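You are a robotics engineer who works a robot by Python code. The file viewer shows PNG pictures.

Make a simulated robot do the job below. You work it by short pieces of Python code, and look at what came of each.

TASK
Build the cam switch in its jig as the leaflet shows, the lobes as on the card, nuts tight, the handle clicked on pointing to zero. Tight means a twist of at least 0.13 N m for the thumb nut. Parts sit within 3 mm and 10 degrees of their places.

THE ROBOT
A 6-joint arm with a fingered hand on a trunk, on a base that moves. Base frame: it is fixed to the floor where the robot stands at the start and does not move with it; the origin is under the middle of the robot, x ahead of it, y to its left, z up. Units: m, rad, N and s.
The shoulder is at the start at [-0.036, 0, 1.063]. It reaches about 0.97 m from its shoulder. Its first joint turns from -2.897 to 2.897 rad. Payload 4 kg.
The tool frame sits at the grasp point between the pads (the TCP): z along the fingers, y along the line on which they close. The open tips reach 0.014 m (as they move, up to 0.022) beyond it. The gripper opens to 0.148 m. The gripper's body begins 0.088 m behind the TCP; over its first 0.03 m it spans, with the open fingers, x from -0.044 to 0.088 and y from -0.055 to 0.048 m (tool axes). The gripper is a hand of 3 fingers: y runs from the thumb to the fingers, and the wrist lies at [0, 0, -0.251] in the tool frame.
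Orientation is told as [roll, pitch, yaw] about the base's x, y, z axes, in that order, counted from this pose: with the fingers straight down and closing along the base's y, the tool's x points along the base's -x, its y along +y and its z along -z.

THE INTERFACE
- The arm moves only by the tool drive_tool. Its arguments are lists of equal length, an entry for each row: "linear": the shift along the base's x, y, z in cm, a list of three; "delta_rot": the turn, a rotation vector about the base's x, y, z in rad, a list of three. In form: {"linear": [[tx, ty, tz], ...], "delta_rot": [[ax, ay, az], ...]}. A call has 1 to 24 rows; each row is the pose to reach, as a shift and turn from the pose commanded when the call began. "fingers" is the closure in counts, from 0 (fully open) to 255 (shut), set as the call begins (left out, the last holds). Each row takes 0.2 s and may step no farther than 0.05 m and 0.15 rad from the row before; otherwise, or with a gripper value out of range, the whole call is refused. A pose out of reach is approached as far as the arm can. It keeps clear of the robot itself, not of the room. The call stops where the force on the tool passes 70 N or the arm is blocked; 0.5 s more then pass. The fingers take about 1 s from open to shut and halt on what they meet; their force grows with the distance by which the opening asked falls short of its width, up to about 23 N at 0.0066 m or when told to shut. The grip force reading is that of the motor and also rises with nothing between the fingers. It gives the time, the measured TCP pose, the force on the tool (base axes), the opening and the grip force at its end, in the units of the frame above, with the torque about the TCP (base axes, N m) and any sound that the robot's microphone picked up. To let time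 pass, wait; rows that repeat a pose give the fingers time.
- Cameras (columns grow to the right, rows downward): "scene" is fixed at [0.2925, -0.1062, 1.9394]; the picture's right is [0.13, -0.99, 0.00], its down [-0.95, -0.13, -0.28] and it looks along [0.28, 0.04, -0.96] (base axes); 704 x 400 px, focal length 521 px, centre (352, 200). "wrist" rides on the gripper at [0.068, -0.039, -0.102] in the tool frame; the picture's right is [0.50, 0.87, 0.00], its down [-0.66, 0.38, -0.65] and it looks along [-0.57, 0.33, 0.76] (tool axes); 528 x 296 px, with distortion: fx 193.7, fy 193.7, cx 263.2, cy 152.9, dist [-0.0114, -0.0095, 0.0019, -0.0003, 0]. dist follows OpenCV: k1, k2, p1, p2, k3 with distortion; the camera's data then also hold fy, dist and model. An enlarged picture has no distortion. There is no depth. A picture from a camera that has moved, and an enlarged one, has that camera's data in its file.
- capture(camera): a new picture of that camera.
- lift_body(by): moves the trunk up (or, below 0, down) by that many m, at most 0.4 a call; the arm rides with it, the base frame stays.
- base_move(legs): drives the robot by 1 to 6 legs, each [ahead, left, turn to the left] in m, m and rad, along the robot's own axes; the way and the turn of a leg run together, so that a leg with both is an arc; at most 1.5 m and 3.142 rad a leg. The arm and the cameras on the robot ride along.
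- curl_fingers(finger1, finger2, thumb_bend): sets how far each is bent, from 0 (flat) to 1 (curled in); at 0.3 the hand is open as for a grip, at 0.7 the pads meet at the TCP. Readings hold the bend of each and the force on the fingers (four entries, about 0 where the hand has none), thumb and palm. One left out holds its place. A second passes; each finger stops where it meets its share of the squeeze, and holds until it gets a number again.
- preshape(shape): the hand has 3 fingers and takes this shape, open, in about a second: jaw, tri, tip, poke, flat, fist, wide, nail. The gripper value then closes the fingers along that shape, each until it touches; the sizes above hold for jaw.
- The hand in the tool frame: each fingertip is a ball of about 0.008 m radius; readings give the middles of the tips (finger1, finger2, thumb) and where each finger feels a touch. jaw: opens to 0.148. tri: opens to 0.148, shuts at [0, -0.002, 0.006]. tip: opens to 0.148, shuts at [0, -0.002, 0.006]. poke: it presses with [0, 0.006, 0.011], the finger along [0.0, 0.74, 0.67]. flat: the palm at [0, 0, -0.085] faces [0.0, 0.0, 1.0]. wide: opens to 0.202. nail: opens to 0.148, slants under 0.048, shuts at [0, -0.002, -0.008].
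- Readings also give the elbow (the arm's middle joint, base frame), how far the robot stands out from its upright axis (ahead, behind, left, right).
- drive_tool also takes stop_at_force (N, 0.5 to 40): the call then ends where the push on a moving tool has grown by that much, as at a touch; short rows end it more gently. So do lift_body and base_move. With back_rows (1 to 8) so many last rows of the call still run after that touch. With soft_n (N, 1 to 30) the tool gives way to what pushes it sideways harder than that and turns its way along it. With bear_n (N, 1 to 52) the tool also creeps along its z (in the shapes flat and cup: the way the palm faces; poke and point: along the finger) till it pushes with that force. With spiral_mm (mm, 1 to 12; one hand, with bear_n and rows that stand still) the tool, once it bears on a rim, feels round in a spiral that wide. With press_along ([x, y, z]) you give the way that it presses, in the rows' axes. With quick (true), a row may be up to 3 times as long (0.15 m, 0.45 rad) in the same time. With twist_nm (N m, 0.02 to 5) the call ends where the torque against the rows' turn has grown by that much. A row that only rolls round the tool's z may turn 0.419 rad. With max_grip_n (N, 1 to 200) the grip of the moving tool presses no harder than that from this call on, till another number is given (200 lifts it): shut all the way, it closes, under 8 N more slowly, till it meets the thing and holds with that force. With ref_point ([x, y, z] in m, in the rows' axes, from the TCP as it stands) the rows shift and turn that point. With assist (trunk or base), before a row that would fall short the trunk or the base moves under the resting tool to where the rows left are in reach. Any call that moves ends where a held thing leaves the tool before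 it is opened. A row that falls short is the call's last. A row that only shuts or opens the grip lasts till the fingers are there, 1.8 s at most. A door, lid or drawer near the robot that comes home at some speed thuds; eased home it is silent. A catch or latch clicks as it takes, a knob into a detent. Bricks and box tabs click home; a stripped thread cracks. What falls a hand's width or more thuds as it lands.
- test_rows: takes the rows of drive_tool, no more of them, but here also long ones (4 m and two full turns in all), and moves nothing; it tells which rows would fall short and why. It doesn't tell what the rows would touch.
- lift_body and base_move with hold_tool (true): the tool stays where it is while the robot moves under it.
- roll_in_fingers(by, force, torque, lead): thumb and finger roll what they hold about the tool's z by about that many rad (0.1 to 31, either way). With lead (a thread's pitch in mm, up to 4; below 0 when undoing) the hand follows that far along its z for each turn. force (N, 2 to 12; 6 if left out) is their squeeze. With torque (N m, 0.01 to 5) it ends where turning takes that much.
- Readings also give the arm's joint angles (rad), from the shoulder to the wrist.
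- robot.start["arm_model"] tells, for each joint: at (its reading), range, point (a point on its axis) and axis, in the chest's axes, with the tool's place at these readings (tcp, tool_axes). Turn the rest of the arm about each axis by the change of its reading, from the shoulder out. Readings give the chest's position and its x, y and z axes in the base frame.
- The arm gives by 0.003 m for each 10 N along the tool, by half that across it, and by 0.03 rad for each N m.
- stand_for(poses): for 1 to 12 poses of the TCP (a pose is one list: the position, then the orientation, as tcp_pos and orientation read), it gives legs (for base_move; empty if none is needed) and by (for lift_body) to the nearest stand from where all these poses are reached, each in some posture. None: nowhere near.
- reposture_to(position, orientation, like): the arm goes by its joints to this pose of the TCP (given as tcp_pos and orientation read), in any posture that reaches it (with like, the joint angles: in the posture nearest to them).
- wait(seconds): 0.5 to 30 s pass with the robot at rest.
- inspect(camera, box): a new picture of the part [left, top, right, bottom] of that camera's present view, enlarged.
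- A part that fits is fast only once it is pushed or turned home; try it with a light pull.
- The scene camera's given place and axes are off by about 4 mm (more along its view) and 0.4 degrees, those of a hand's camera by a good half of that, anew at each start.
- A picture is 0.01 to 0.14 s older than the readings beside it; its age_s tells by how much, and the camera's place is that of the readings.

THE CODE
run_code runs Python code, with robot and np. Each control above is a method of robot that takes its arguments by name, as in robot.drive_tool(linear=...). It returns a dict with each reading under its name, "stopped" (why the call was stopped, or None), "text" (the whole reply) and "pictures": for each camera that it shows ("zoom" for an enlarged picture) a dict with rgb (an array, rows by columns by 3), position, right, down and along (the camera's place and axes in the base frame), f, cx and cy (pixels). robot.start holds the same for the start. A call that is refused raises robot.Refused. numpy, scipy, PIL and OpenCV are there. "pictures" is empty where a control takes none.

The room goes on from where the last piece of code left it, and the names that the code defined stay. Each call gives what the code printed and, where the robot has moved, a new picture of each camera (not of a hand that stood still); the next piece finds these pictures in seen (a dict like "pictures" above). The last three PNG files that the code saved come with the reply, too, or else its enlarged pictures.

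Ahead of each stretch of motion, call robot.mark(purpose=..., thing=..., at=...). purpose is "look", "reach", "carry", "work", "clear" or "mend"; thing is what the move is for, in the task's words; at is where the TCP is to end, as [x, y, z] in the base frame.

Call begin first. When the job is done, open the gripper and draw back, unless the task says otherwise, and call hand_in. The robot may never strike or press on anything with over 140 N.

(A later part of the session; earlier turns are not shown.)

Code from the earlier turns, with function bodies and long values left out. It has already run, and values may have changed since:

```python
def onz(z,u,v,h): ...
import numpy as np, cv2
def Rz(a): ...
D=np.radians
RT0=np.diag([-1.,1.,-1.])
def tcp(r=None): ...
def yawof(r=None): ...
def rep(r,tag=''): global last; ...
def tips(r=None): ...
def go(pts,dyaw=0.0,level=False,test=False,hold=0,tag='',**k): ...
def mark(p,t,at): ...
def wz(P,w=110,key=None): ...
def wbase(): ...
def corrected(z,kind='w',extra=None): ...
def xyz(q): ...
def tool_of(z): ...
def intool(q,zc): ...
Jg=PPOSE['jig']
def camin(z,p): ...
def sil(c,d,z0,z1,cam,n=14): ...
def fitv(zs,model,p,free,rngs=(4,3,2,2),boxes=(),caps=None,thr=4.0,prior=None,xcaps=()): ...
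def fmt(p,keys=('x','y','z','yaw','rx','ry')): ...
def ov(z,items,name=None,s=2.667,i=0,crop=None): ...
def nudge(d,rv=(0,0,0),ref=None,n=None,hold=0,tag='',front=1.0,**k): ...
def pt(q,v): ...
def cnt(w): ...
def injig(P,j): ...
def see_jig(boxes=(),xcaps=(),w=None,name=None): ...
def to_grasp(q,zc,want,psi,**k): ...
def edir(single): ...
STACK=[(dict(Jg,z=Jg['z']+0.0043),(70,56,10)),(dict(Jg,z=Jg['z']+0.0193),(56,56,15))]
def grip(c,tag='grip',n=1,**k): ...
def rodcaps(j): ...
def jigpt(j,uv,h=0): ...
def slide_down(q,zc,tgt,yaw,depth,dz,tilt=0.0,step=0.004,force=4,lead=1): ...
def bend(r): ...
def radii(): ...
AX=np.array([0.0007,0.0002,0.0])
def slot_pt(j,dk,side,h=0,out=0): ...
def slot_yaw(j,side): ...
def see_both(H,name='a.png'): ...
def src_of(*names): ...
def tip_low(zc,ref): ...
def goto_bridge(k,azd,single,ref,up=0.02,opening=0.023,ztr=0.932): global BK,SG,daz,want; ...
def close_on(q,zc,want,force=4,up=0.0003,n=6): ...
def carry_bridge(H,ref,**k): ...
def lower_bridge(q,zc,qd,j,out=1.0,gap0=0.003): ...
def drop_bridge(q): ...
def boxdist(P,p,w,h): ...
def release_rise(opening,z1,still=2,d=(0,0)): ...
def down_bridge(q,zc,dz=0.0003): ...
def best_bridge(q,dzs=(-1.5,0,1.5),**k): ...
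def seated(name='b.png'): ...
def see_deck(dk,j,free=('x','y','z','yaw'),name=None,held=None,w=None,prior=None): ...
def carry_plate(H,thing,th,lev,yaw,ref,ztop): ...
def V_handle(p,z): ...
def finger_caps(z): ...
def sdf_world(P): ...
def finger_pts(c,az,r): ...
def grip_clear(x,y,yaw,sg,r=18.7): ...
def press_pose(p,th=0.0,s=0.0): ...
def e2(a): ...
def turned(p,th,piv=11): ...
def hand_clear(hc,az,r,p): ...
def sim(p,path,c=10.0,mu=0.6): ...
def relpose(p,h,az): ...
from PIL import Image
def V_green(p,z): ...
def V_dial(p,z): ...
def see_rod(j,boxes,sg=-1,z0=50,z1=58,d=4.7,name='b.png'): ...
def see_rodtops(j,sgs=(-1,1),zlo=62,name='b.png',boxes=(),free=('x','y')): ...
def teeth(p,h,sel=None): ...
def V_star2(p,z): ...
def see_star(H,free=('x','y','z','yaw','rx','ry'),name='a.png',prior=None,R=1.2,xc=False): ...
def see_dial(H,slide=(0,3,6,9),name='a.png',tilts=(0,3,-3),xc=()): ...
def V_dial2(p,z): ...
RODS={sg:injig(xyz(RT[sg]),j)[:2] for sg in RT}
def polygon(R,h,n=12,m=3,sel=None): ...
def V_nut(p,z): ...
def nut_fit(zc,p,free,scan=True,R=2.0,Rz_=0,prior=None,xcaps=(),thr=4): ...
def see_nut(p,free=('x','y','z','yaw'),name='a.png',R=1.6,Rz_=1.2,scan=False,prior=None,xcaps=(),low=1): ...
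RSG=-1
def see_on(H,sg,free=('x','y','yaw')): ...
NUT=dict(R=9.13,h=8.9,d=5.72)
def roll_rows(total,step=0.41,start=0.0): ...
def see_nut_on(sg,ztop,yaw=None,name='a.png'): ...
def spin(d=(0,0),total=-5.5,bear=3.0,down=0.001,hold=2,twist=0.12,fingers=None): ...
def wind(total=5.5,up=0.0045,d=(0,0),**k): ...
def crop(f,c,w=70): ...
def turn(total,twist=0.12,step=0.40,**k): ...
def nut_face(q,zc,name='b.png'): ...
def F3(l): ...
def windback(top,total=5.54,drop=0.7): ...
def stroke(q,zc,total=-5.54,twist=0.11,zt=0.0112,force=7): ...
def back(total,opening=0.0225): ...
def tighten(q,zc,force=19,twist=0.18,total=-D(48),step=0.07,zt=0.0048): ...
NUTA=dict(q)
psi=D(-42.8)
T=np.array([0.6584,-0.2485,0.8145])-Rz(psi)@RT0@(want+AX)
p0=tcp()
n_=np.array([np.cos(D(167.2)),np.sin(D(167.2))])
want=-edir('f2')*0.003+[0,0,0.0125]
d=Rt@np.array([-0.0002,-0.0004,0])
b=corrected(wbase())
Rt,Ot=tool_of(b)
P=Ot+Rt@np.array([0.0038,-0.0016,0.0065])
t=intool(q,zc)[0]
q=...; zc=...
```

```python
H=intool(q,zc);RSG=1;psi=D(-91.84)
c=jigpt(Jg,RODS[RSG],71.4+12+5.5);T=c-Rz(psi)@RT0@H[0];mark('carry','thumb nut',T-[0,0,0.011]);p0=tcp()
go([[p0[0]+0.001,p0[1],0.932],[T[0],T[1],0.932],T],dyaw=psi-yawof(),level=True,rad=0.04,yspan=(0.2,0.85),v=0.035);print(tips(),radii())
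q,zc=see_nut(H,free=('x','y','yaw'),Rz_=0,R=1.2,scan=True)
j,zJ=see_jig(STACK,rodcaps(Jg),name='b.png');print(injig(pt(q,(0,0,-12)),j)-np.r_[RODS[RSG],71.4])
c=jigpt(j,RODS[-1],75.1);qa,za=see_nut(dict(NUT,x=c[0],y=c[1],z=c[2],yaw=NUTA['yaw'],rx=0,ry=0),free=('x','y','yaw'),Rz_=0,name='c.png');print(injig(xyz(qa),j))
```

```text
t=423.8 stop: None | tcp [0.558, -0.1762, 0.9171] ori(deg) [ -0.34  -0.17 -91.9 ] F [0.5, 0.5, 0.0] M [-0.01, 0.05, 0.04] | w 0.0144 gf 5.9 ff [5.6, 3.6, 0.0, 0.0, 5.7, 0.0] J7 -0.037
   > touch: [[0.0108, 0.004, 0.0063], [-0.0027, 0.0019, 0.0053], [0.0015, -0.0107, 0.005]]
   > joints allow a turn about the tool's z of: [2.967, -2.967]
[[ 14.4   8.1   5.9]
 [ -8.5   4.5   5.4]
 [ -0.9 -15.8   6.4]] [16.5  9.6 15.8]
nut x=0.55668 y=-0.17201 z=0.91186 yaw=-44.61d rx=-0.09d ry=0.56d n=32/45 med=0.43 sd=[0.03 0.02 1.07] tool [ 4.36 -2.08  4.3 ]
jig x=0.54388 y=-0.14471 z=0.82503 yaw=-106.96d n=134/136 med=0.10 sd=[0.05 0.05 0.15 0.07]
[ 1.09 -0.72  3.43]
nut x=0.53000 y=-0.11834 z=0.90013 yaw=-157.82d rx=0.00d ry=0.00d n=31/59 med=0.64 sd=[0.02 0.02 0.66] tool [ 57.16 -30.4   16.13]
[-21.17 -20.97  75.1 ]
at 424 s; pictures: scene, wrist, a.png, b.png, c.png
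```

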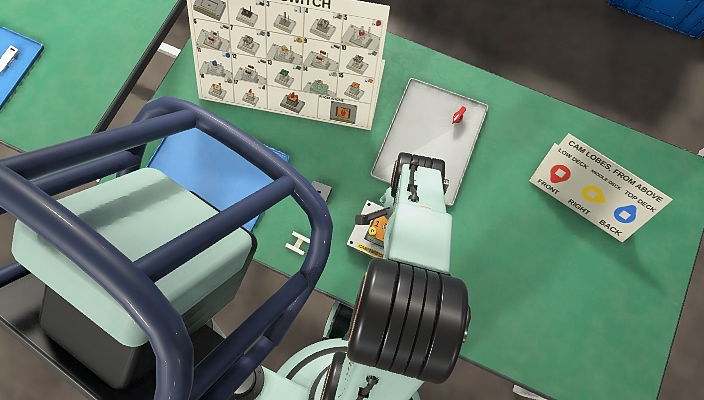

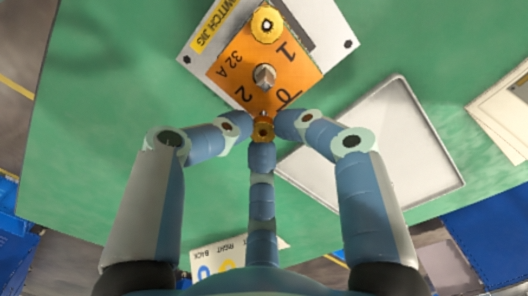

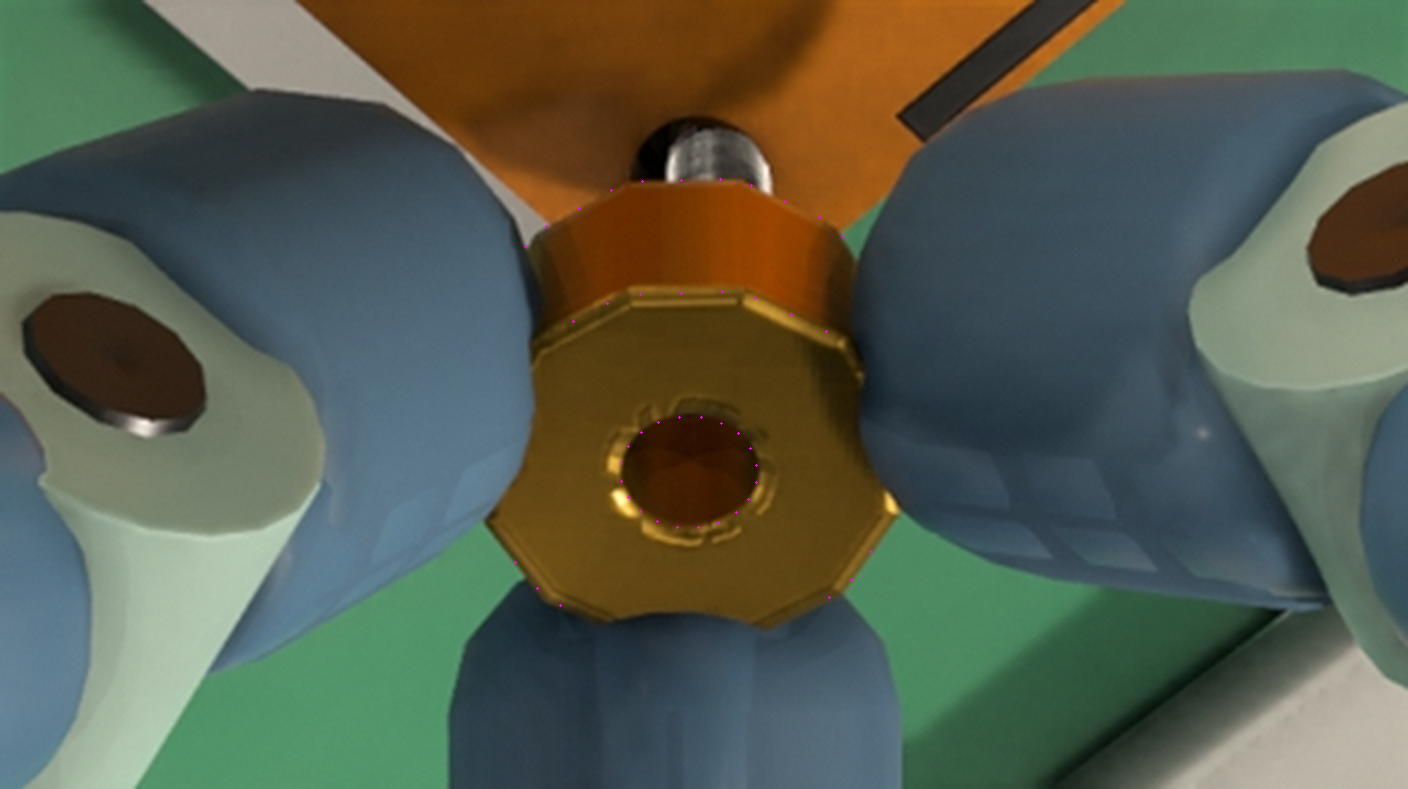

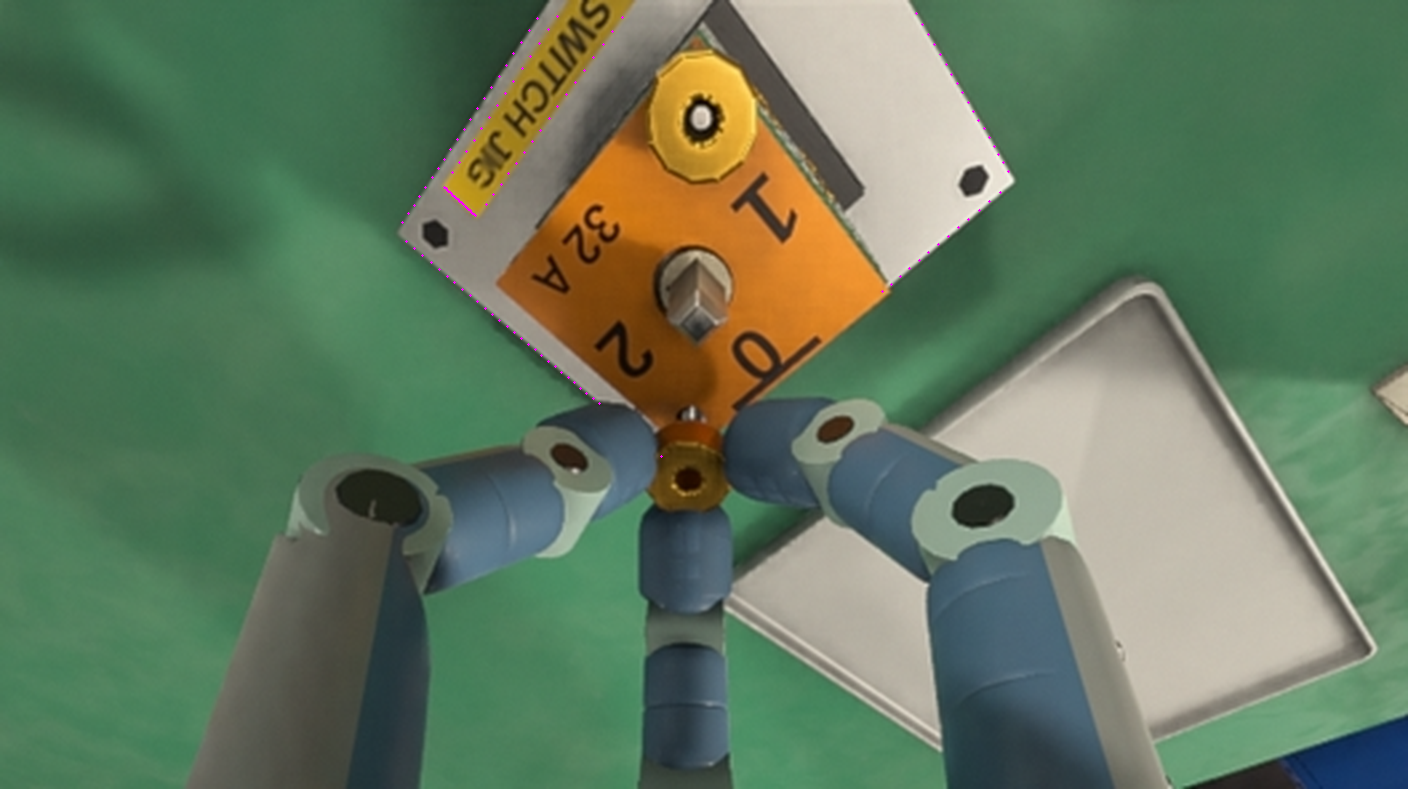

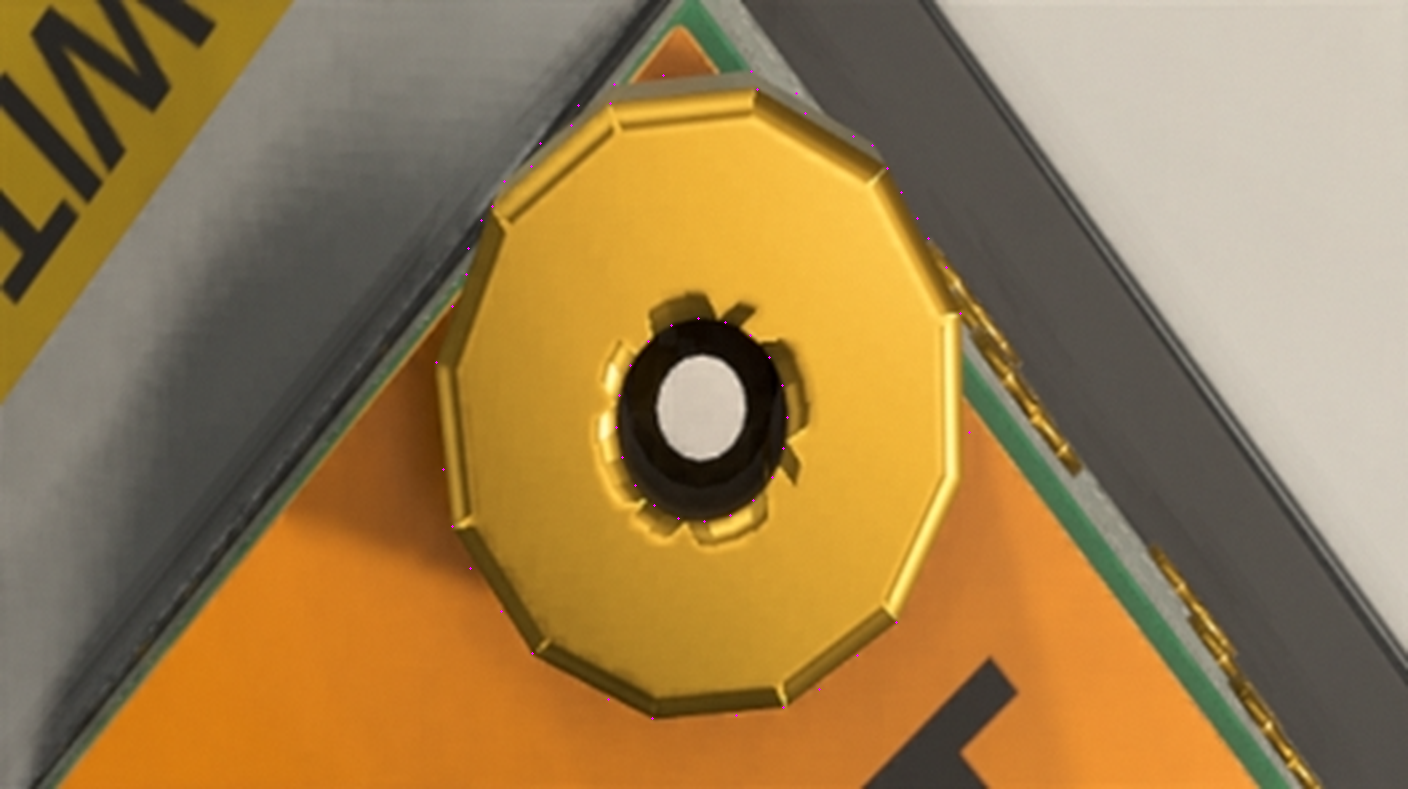

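```python
P=jigpt(j,RODS[1],0);p=dict(x=P[0],y=P[1],z=j['z'],yaw=j['yaw']+D(45),rx=0,ry=0,t=0.0)
def Vr(p,z):
    M=sil((0,0),4.9,63.5,66.0,camin(z,p),20);M[:,1]+=p['t'];return M
pr=fitv(zc,Vr,p,('t',),rngs=(8,5,3),boxes=[(q,(17,17,9))]);print(fmt(pr,('t',)));ov(zc,[(Vr,pr)],'b.png')
if pr['_n']>=8 and abs(pr['t'])<1.3: RODS[1]=RODS[1]+pr['t']*np.array([-0.707,0.707])
print(RODS)
H=intool(q,zc)
slide_down(q,zc,jigpt(j,RODS[RSG]),q['yaw'],12,-0.0095,step=0.0012,force=2.5,lead=1);print(tips(),radii())
q,zc=see_nut(H,free=('x','y','yaw'),Rz_=0,R=2.0,scan=True)
j,zJ=see_jig(STACK,rodcaps(Jg));print(injig(pt(q,(0,0,-12)),j)-np.r_[RODS[RSG],71.4])
```

```text
t=0.00 n=0/0 med=nan sd=
{-1: array([-21.09, -21.01]), 1: array([21.35, 20.82])}
side mm [1.01 0.83 0.  ] deg [ 0. -0.  0.]
 t=425.9 stop: None | tcp [0.5595, -0.1777, 0.9076] ori(deg) [ -0.34  -0.06 -91.9 ] F [-0.1, -0.5, -0.9] M [-0.01, 0.01, 0.01] | w 0.0145 gf 6.0 ff [4.9, 2.8, 0.0, 0.1, 5.2, 0.0] J7 -0.035
   > touch: [[0.011, 0.0029, 0.0055], [-0.0022, 0.0007, 0.0054], [0.0021, -0.0111, 0.0052]]
   > joints allow a turn about the tool's z of: [2.967, -2.967]
[[ 12.4   7.2   5.4]
 [ -7.7   4.4   4.3]
 [ -0.2 -14.8   5.5]] [14.3  8.9 14.8]
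nut x=0.55720 y=-0.17209 z=0.90316 yaw=-44.09d rx=-0.18d ry=0.74d n=22/41 med=0.71 sd=[0.03 0.03 1.1 ] tool [ 4.42 -2.51  4.3 ]
jig x=0.54300 y=-0.14531 z=0.82573 yaw=-106.85d n=133/134 med=0.09 sd=[0.05 0.05 0.13 0.06]
[ 0.24  0.4  -5.97]
at 426 s; pictures: scene, wrist, b.png, a.png
```

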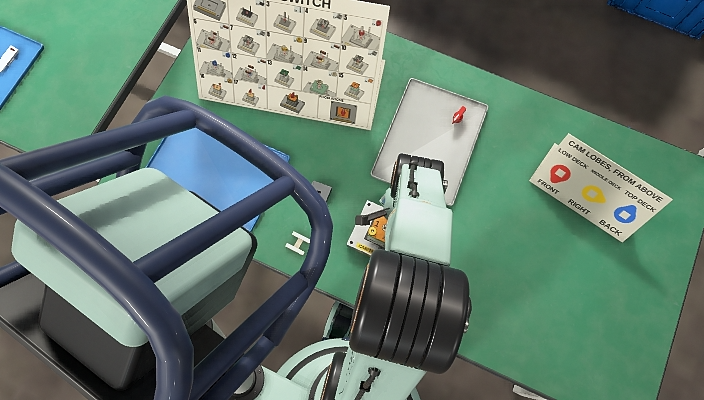

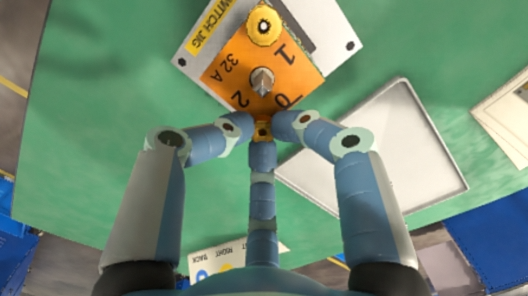

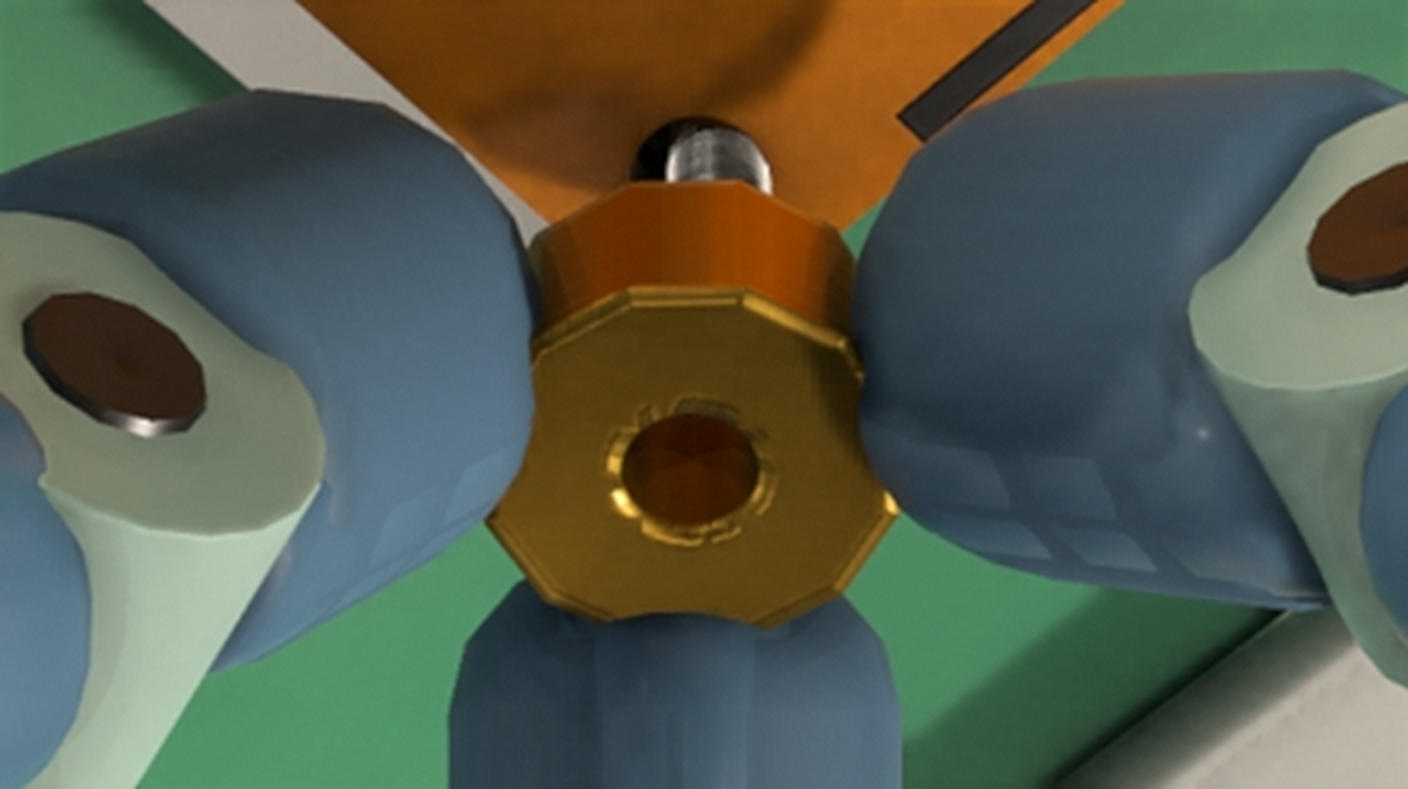

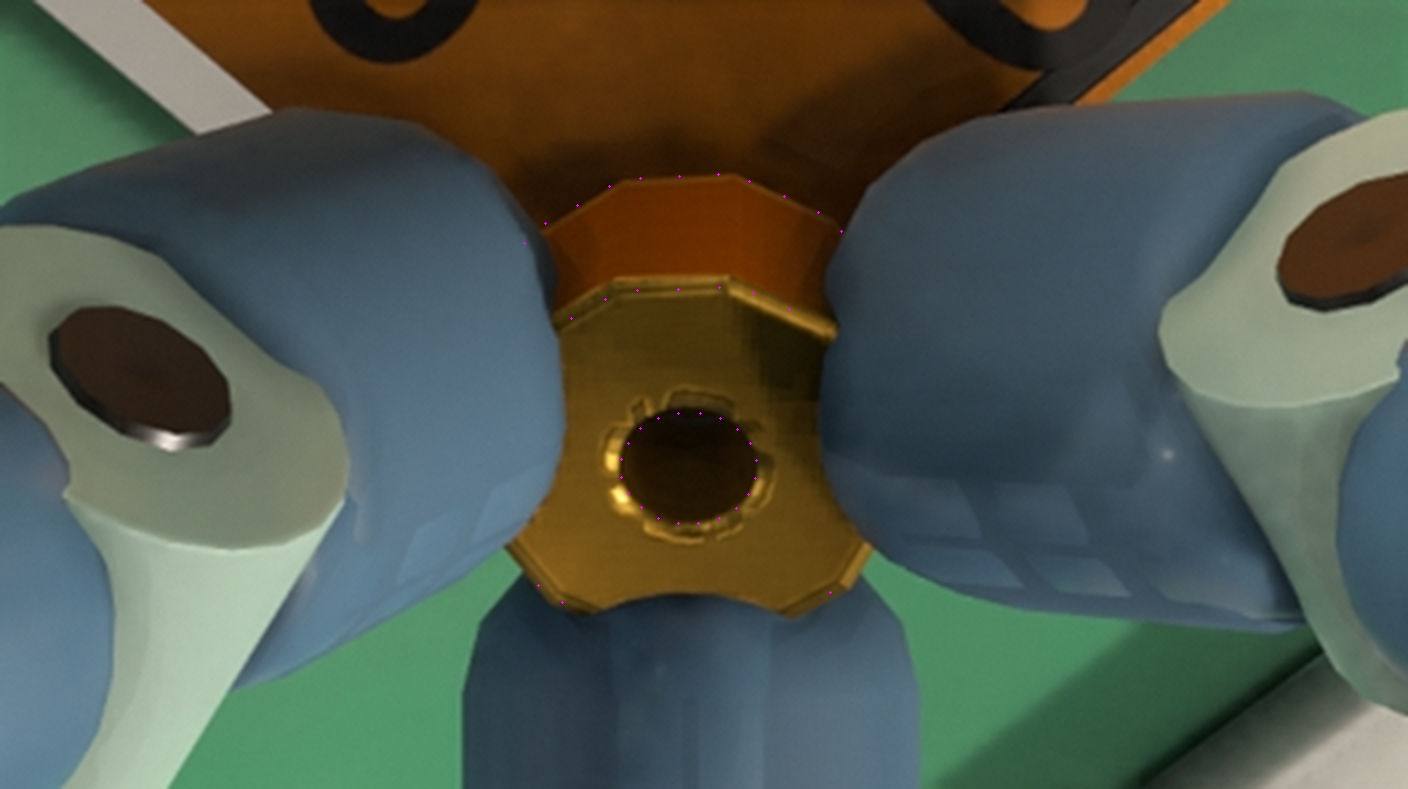

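```python
mark('work','thumb nut',jigpt(j,RODS[1],80))
Rt,Ot=tool_of(zc);ref=xyz(q)-(Ot+Rt@AX);ref[2]=0;print(ref*1000)
ang=roll_rows(-D(24),0.14)
rep(robot.drive_tool(linear=[[0,0,0]]*len(ang),delta_rot=[[0,0,float(a)] for a in ang],ref_point=F3(ref),twist_nm=0.11),'start');print(radii())
ref2=Rz(-D(24))@ref
tot=D(52)-yawof();up=(86.5-(77.6-3.0))/1000
ang=[0.0,0.0,0.12]+roll_rows(tot-0.12,0.41,start=0.12);l1=[ref2[0]*100,ref2[1]*100,up*100]
lin=[[0,0,0],[ref2[0]*50,ref2[1]*50,up*50],l1]+[l1]*(len(ang)-3)
ang.append(tot);lin.append([l1[0],l1[1],0.72])
rep(robot.drive_tool(linear=[F3(l) for l in lin],delta_rot=[[0,0,float(a)] for a in ang],fingers=cnt(0.0235)),'wind');print(radii())
q,zc,j=see_nut_on(RSG,77.8,D(-68));FACES=[nut_face(q,zc)];TOPS=[q['top']]
```

```text
[-2.6296  3.7904  0.    ]
start t=427.0 stop: None | tcp [0.5574, -0.1777, 0.9098] ori(deg) [  -0.29    0.   -115.97] F [0.7, 0.2, 0.3] M [-0.02, -0.03, -0.02] | w 0.0144 gf 6.5 ff [4.6, 3.2, 0.0, 0.0, 4.1, 0.0] J7 0.377
   > touch: [[0.0109, 0.0042, 0.0053], [-0.0021, 0.0014, 0.0046], [0.0017, -0.011, 0.0048]]
   > joints allow a turn about the tool's z of: [2.618, -3.316]
[14.3  8.9 14.8]
wind t=430.2 stop: None | tcp [0.5573, -0.1726, 0.914] ori(deg) [-0.17  0.06 52.31] F [-1.1, -0.1, -0.3] M [-0.02, 0.02, 0.0] | w 0.0226 gf 0.0 ff [0.1, 0.0, 0.0, 0.0, 0.0, 0.1] J7 -2.539
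   > joints allow a turn about the tool's z of: [5.411, -0.349]
[18.4 18.6 19.4]
jig x=0.54320 y=-0.14715 z=0.82706 yaw=-106.90d n=132/134 med=0.10 sd=[0.05 0.05 0.14 0.04]
nut top 78.28 yaw -59.7 (mod 30: 0.3) n=34 side [-0.03  0.17] tool [ 0.9  -0.61  9.93]
at 430 s; pictures: scene, wrist, a.png
```

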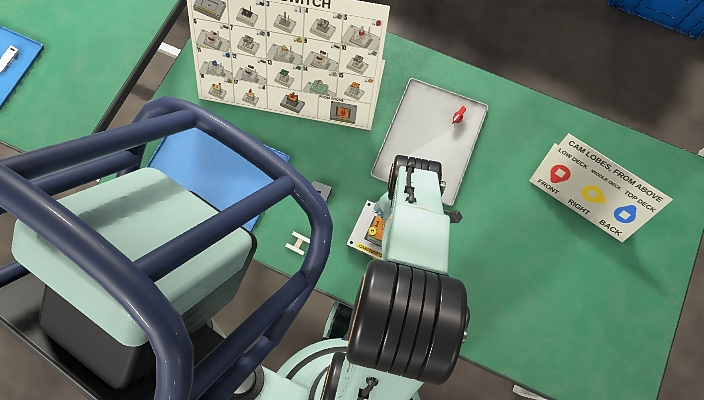

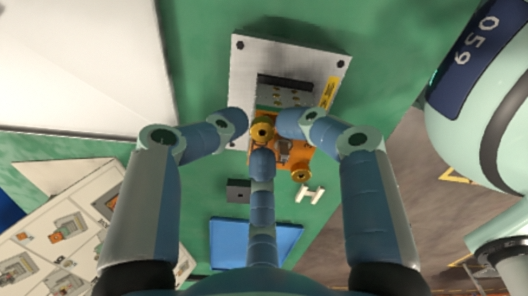

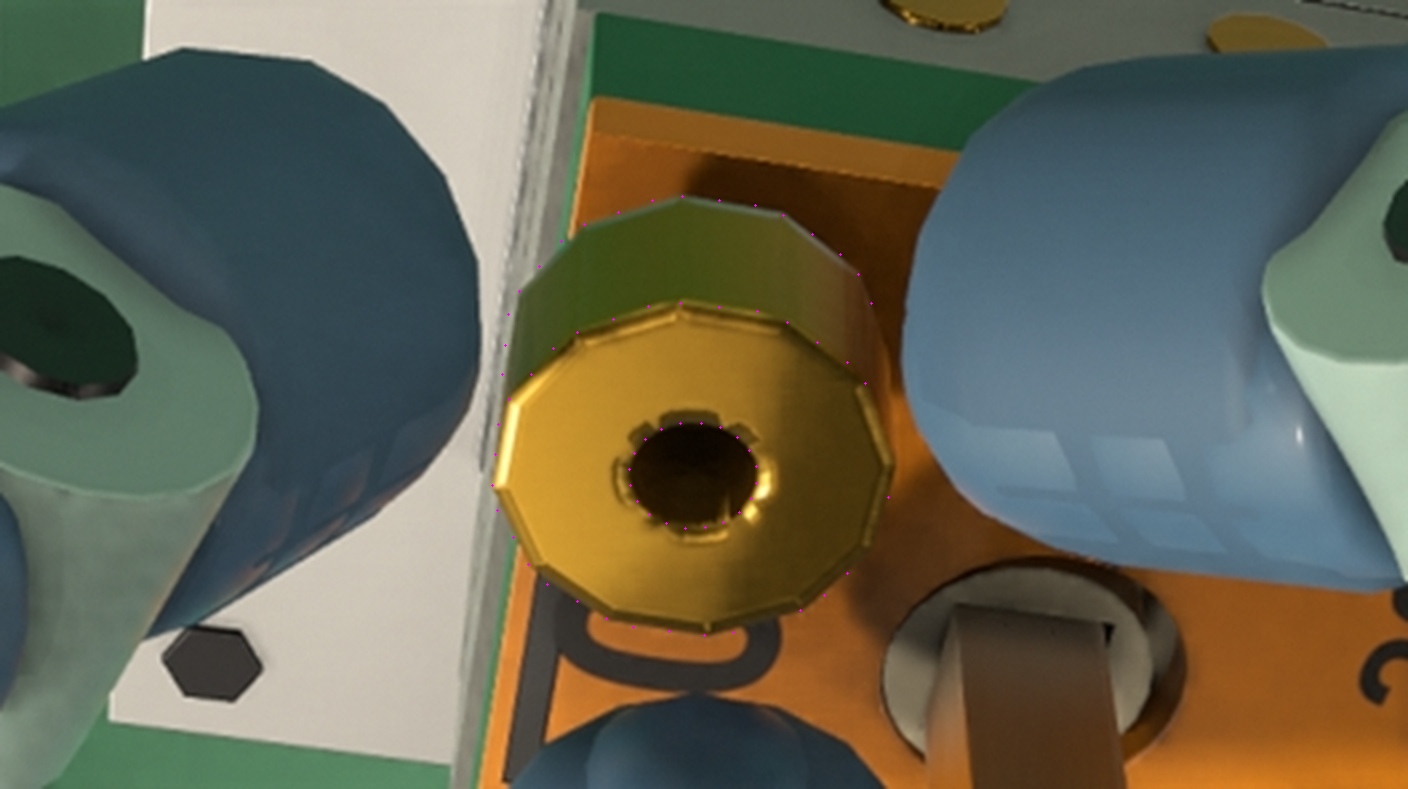

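```python
z=wz(jigpt(j,RODS[-1],68),88);Image.fromarray(z['rgb']).resize((1408,790),Image.LANCZOS).save('c.png')
for i in range(4):
    r=stroke(q,zc,total=-5.03)
    if r['stopped']: break
    r=windback(q['top'],total=5.03,drop=0.64)
    if r['stopped']: break
    q,zc,j=see_nut_on(RSG,q['top']-0.64,q['yaw']);TOPS.append(q['top']);FACES.append(nut_face(q,zc))
    if TOPS[-2]-TOPS[-1]<0.25: break
Image.fromarray(np.hstack(FACES[-4:])).resize((352*len(FACES[-4:]),352)).save('b.png');print(TOPS)
```

```text
to nut [ 0.52 -0.65  1.27]
turn t=433.8 stop: None | tcp [0.557, -0.1731, 0.9171] ori(deg) [ -0.29   0.   123.93] F [0.8, -1.0, -0.3] M [0.02, -0.04, 0.04] | w 0.0063 gf 7.2 ff [4.3, 4.8, 0.0, 0.1, 4.8, 0.0] J7 2.478
   > touch: [[0.0063, 0.005, 0.0147], [-0.0079, 0.0016, 0.014], [-0.0021, -0.0094, 0.0137]]
   > joints allow a turn about the tool's z of: [0.524, -5.411]
[9.7 9.8 9.8]
wind t=437.3 stop: None | tcp [0.558, -0.1723, 0.9151] ori(deg) [-0.29  0.   52.54] F [1.1, -0.3, 0.1] M [0.0, 0.0, 0.0] | w 0.0168 gf 0.0 ff [0.0, 0.0, 0.1, 0.1, 0.1, 0.1] J7 -2.543
   > joints allow a turn about the tool's z of: [5.411, -0.349]
jig x=0.54439 y=-0.14810 z=0.82594 yaw=-106.80d n=131/135 med=0.10 sd=[0.04 0.05 0.14 0.04]
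nut top 78.04 yaw -51.3 (mod 30: 8.7) n=32 side [-0.04  0.25] tool [ 0.97  0.06 11.82]
[np.float64(78.28), np.float64(78.04)]
at 437 s; pictures: scene, wrist, c.png, a.png, b.png
```

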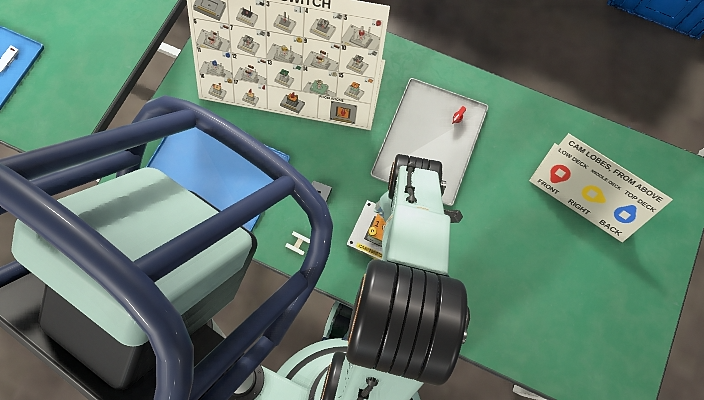

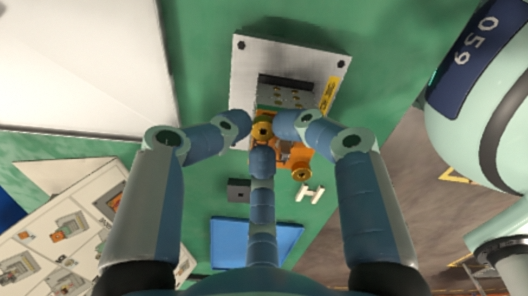

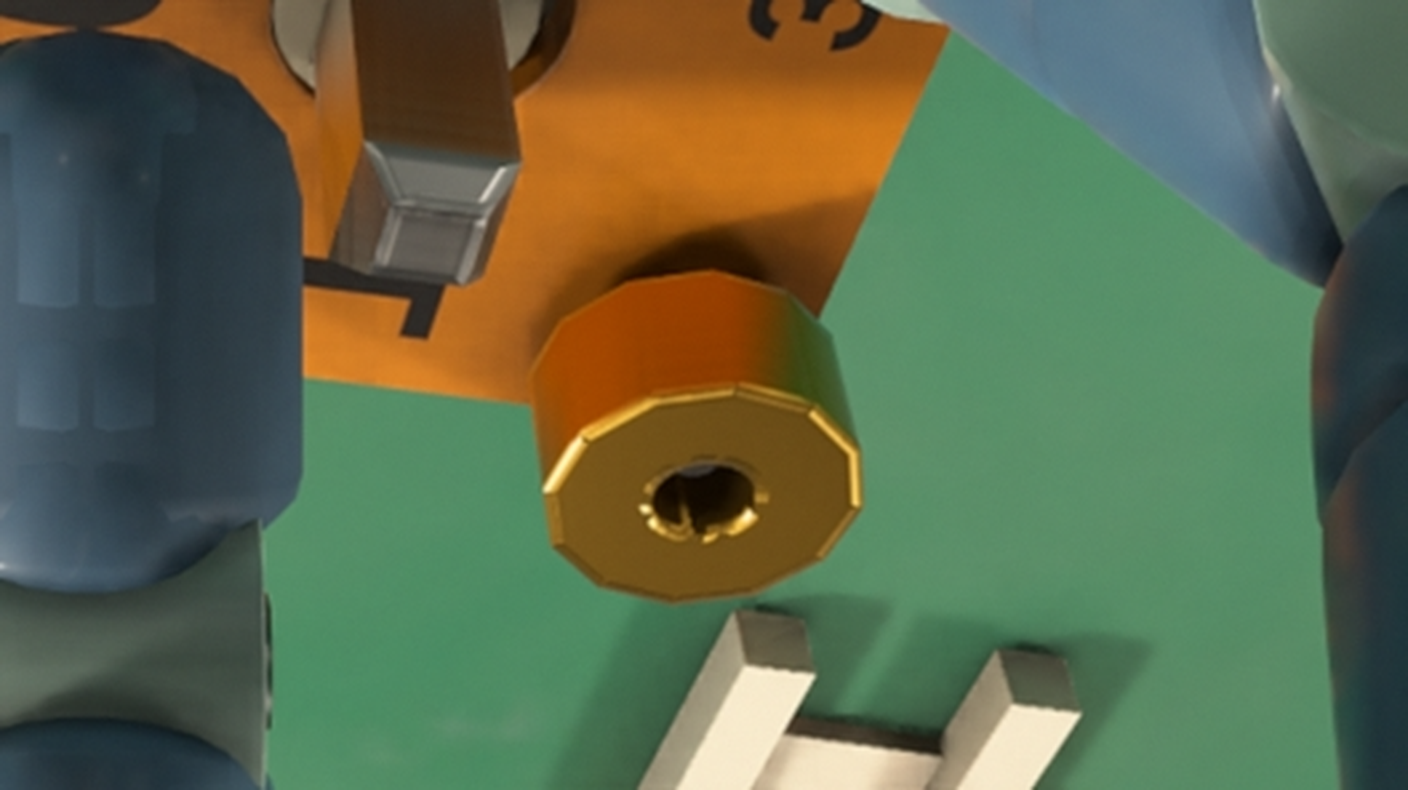

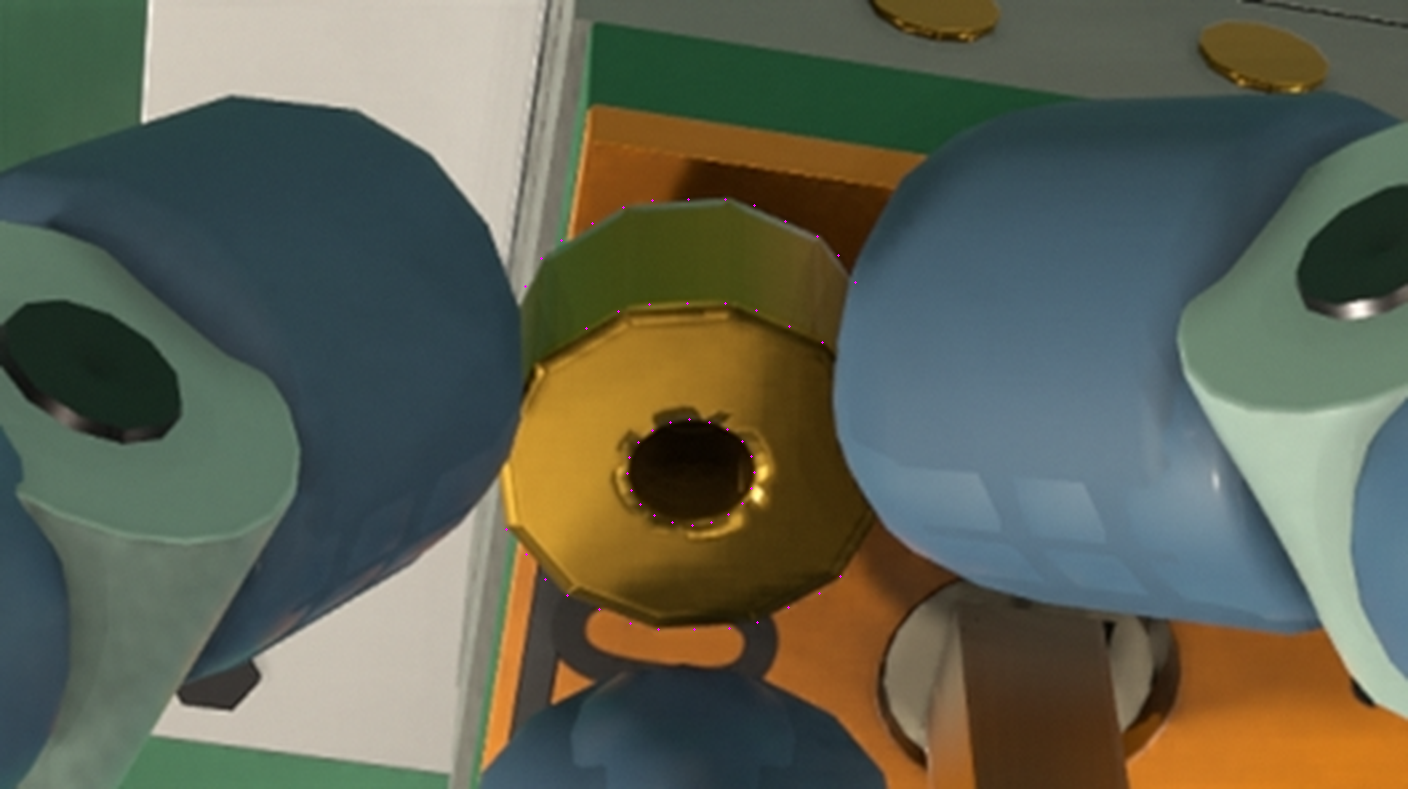

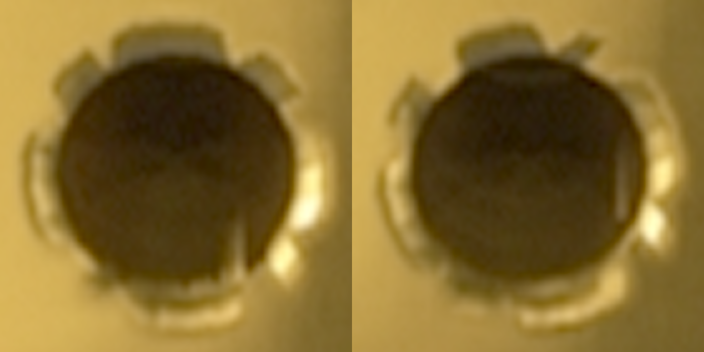

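```python
for i in range(2):
    r=stroke(q,zc,total=-5.03,zt=0.0102)
    if r['stopped']: break
    r=windback(q['top'],total=5.03,drop=0.64)
    if r['stopped']: break
    q,zc,j=see_nut_on(RSG,q['top']-0.64,q['yaw']);TOPS.append(q['top']);FACES.append(nut_face(q,zc))
    if TOPS[-2]-TOPS[-1]<0.25: break
Image.fromarray(np.hstack(FACES[-4:])).resize((352*len(FACES[-4:]),352)).save('b.png');print(TOPS)
```

```text
to nut [-0.05 -0.3  -1.62]
turn t=440.9 stop: None | tcp [0.5573, -0.1731, 0.9155] ori(deg) [  0.06  -0.11 123.7 ] F [-2.3, 0.6, 3.1] M [0.0, 0.08, 0.04] | w 0.0065 gf 7.1 ff [5.8, 8.0, 0.0, 0.0, 4.1, 0.1] J7 2.485
   > touch: [[0.0069, 0.0049, 0.0147], [-0.0058, 0.0052, 0.0136], [0.0007, -0.0104, 0.0142]]
   > joints allow a turn about the tool's z of: [0.524, -5.411]
[10.6  9.1  8.6]
wind t=444.2 stop: None | tcp [0.5559, -0.1732, 0.9142] ori(deg) [-0.06  0.11 52.2 ] F [-0.1, -0.3, 0.5] M [0.03, -0.01, -0.02] | w 0.0174 gf 0.1 ff [0.0, 0.0, 0.1, 0.0, 0.0, 0.1] J7 -2.536
   > joints allow a turn about the tool's z of: [5.411, -0.349]
jig x=0.54393 y=-0.14761 z=0.82629 yaw=-106.93d n=126/134 med=0.09 sd=[0.05 0.05 0.14 0.04]
nut top 76.95 yaw -52.4 (mod 30: 7.6) n=31 side [-0.09  0.67] tool [ 0.04 -1.35 11.1 ]
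to nut [ 1.63 -0.43 -0.89]
turn t=447.7 stop: None | tcp [0.5575, -0.1748, 0.9137] ori(deg) [ -0.29  -0.23 123.82] F [-1.9, -0.1, 4.4] M [0.02, 0.03, 0.04] | w 0.0102 gf 7.0 ff [5.7, 5.7, 0.0, 0.1, 5.8, 0.0] J7 2.471
   > touch: [[0.008, 0.0011, 0.013], [-0.0079, 0.0042, 0.013], [0.0009, -0.0094, 0.0131]]
   > joints allow a turn about the tool's z of: [0.524, -5.411]
[ 9.7 10.9  8.4]
wind t=451.1 stop: None | tcp [0.5562, -0.1738, 0.912] ori(deg) [-0.29  0.17 52.2 ] F [-0.2, -1.4, 0.1] M [0.0, -0.01, -0.01] | w 0.019 gf 0.0 ff [0.1, 0.0, 0.0, 0.0, 0.0, 0.0] J7 -2.529
   > joints allow a turn about the tool's z of: [5.411, -0.349]
jig x=0.54442 y=-0.14723 z=0.82684 yaw=-106.83d n=133/133 med=0.11 sd=[0.05 0.05 0.14 0.04]
nut top 76.69 yaw -70.2 (mod 30: 19.8) n=37 side [-0.07  0.51] tool [-0.56 -0.57  9.32]
[np.float64(78.28), np.float64(78.04), np.float64(76.95), np.float64(76.69)]
at 451 s; pictures: scene, wrist, a.png, b.png
```

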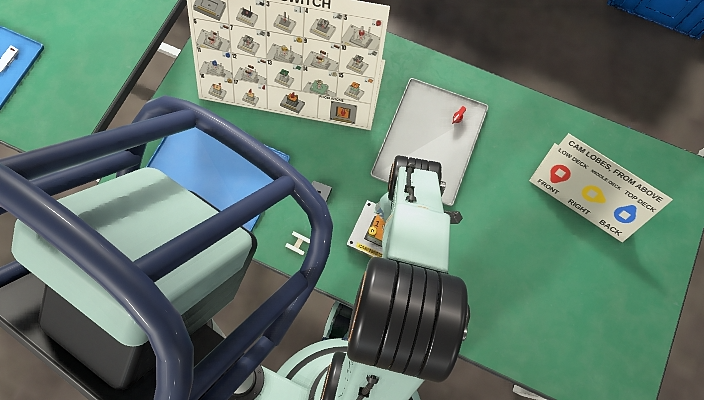

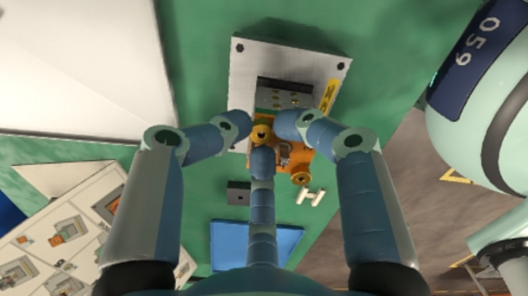

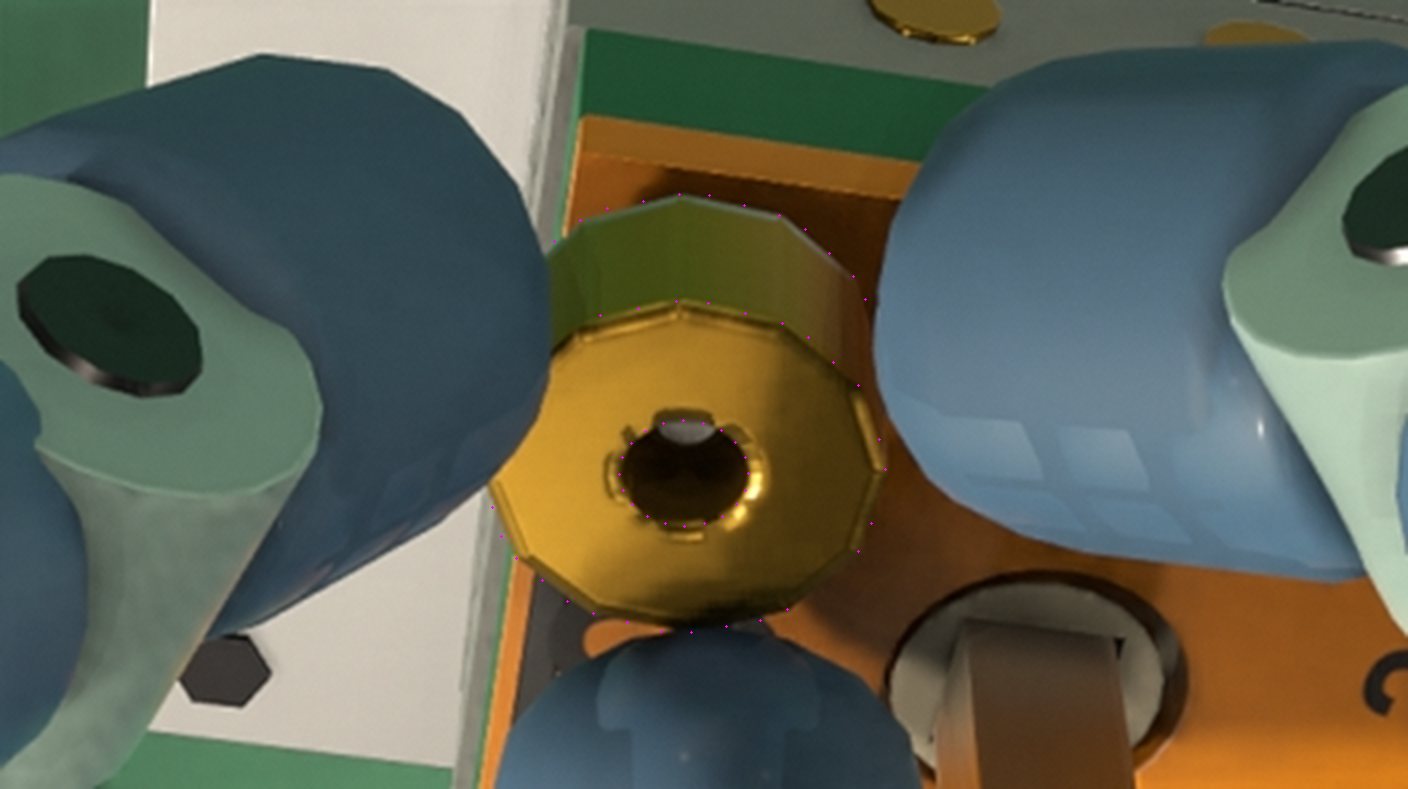

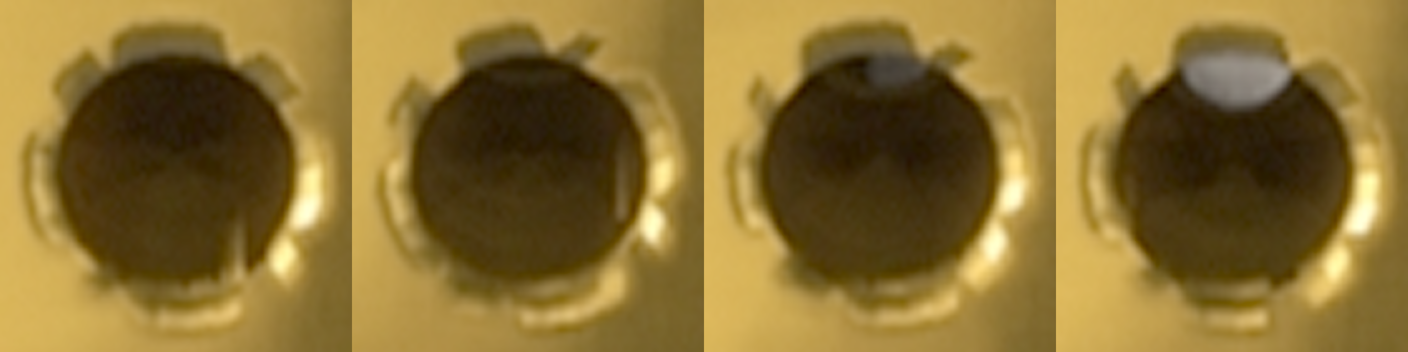

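```python
for i in range(2):
    r=stroke(q,zc,total=-5.03,zt=0.0102)
    if r['stopped']: break
    r=windback(q['top'],total=5.03,drop=0.64)
    if r['stopped']: break
    q,zc,j=see_nut_on(RSG,q['top']-0.64,q['yaw']);TOPS.append(q['top']);FACES.append(nut_face(q,zc))
Image.fromarray(np.hstack(FACES[-4:])).resize((352*len(FACES[-4:]),352)).save('b.png');print(TOPS)
```

```text
to nut [1.38 0.53 0.88]
turn t=454.8 stop: None | tcp [0.5568, -0.1729, 0.9147] ori(deg) [ -0.06  -0.17 123.47] F [-0.8, -1.8, 2.5] M [-0.04, -0.05, -0.03] | w 0.009 gf 7.0 ff [6.7, 6.0, 0.0, 0.1, 3.8, 0.0] J7 2.494
   > touch: [[0.0058, 0.0034, 0.0125], [-0.0073, 0.0047, 0.0128], [0.0007, -0.0089, 0.0125]]
   > joints allow a turn about the tool's z of: [0.524, -5.411]
[ 9.5 10.5  8.6]
wind t=458.0 stop: None | tcp [0.5572, -0.1734, 0.9122] ori(deg) [-0.17  0.06 52.37] F [-0.3, -0.1, 0.8] M [-0.02, -0.03, -0.02] | w 0.0166 gf 0.1 ff [0.0, 0.0, 0.0, 0.1, 0.0, 0.1] J7 -2.536
   > joints allow a turn about the tool's z of: [5.411, -0.349]
jig x=0.54429 y=-0.14814 z=0.82463 yaw=-106.84d n=130/134 med=0.10 sd=[0.05 0.05 0.14 0.04]
nut top 76.00 yaw -64.2 (mod 30: 25.8) n=27 side [-0.08  0.51] tool [ 0.99 -0.02 10.82]
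to nut [-0.   -0.37 -0.62]
turn t=462.1 stop: None | tcp [0.5569, -0.1735, 0.9121] ori(deg) [ -0.06   0.06 123.99] F [-1.3, 0.2, 3.2] M [0.01, 0.02, 0.03] | w 0.0094 gf 7.3 ff [5.2, 6.4, 0.1, 0.1, 5.4, 0.0] J7 2.494
   > touch: [[0.0078, 0.0035, 0.0126], [-0.008, 0.0029, 0.0129], [0.0003, -0.0089, 0.013]]
   > joints allow a turn about the tool's z of: [0.524, -5.411]
[ 9.8 10.6  8.1]
wind t=465.4 stop: None | tcp [0.5554, -0.1731, 0.9124] ori(deg) [-0.23  0.17 52.43] F [-0.4, 0.4, -0.1] M [0.01, 0.0, 0.0] | w 0.0178 gf 0.1 ff [0.1, 0.0, 0.1, 0.0, 0.0, 0.0] J7 -2.539
   > joints allow a turn about the tool's z of: [5.411, -0.349]
jig x=0.54394 y=-0.14778 z=0.82590 yaw=-106.79d n=125/133 med=0.09 sd=[0.05 0.05 0.14 0.04]
nut top 75.33 yaw -47.6 (mod 30: 12.4) n=30 side [-0.08  0.54] tool [ 0.07 -0.69  9.52]
[np.float64(78.28), np.float64(78.04), np.float64(76.95), np.float64(76.69), np.float64(76.0), np.float64(75.33)]
at 465 s; pictures: scene, wrist, a.png, b.png
```

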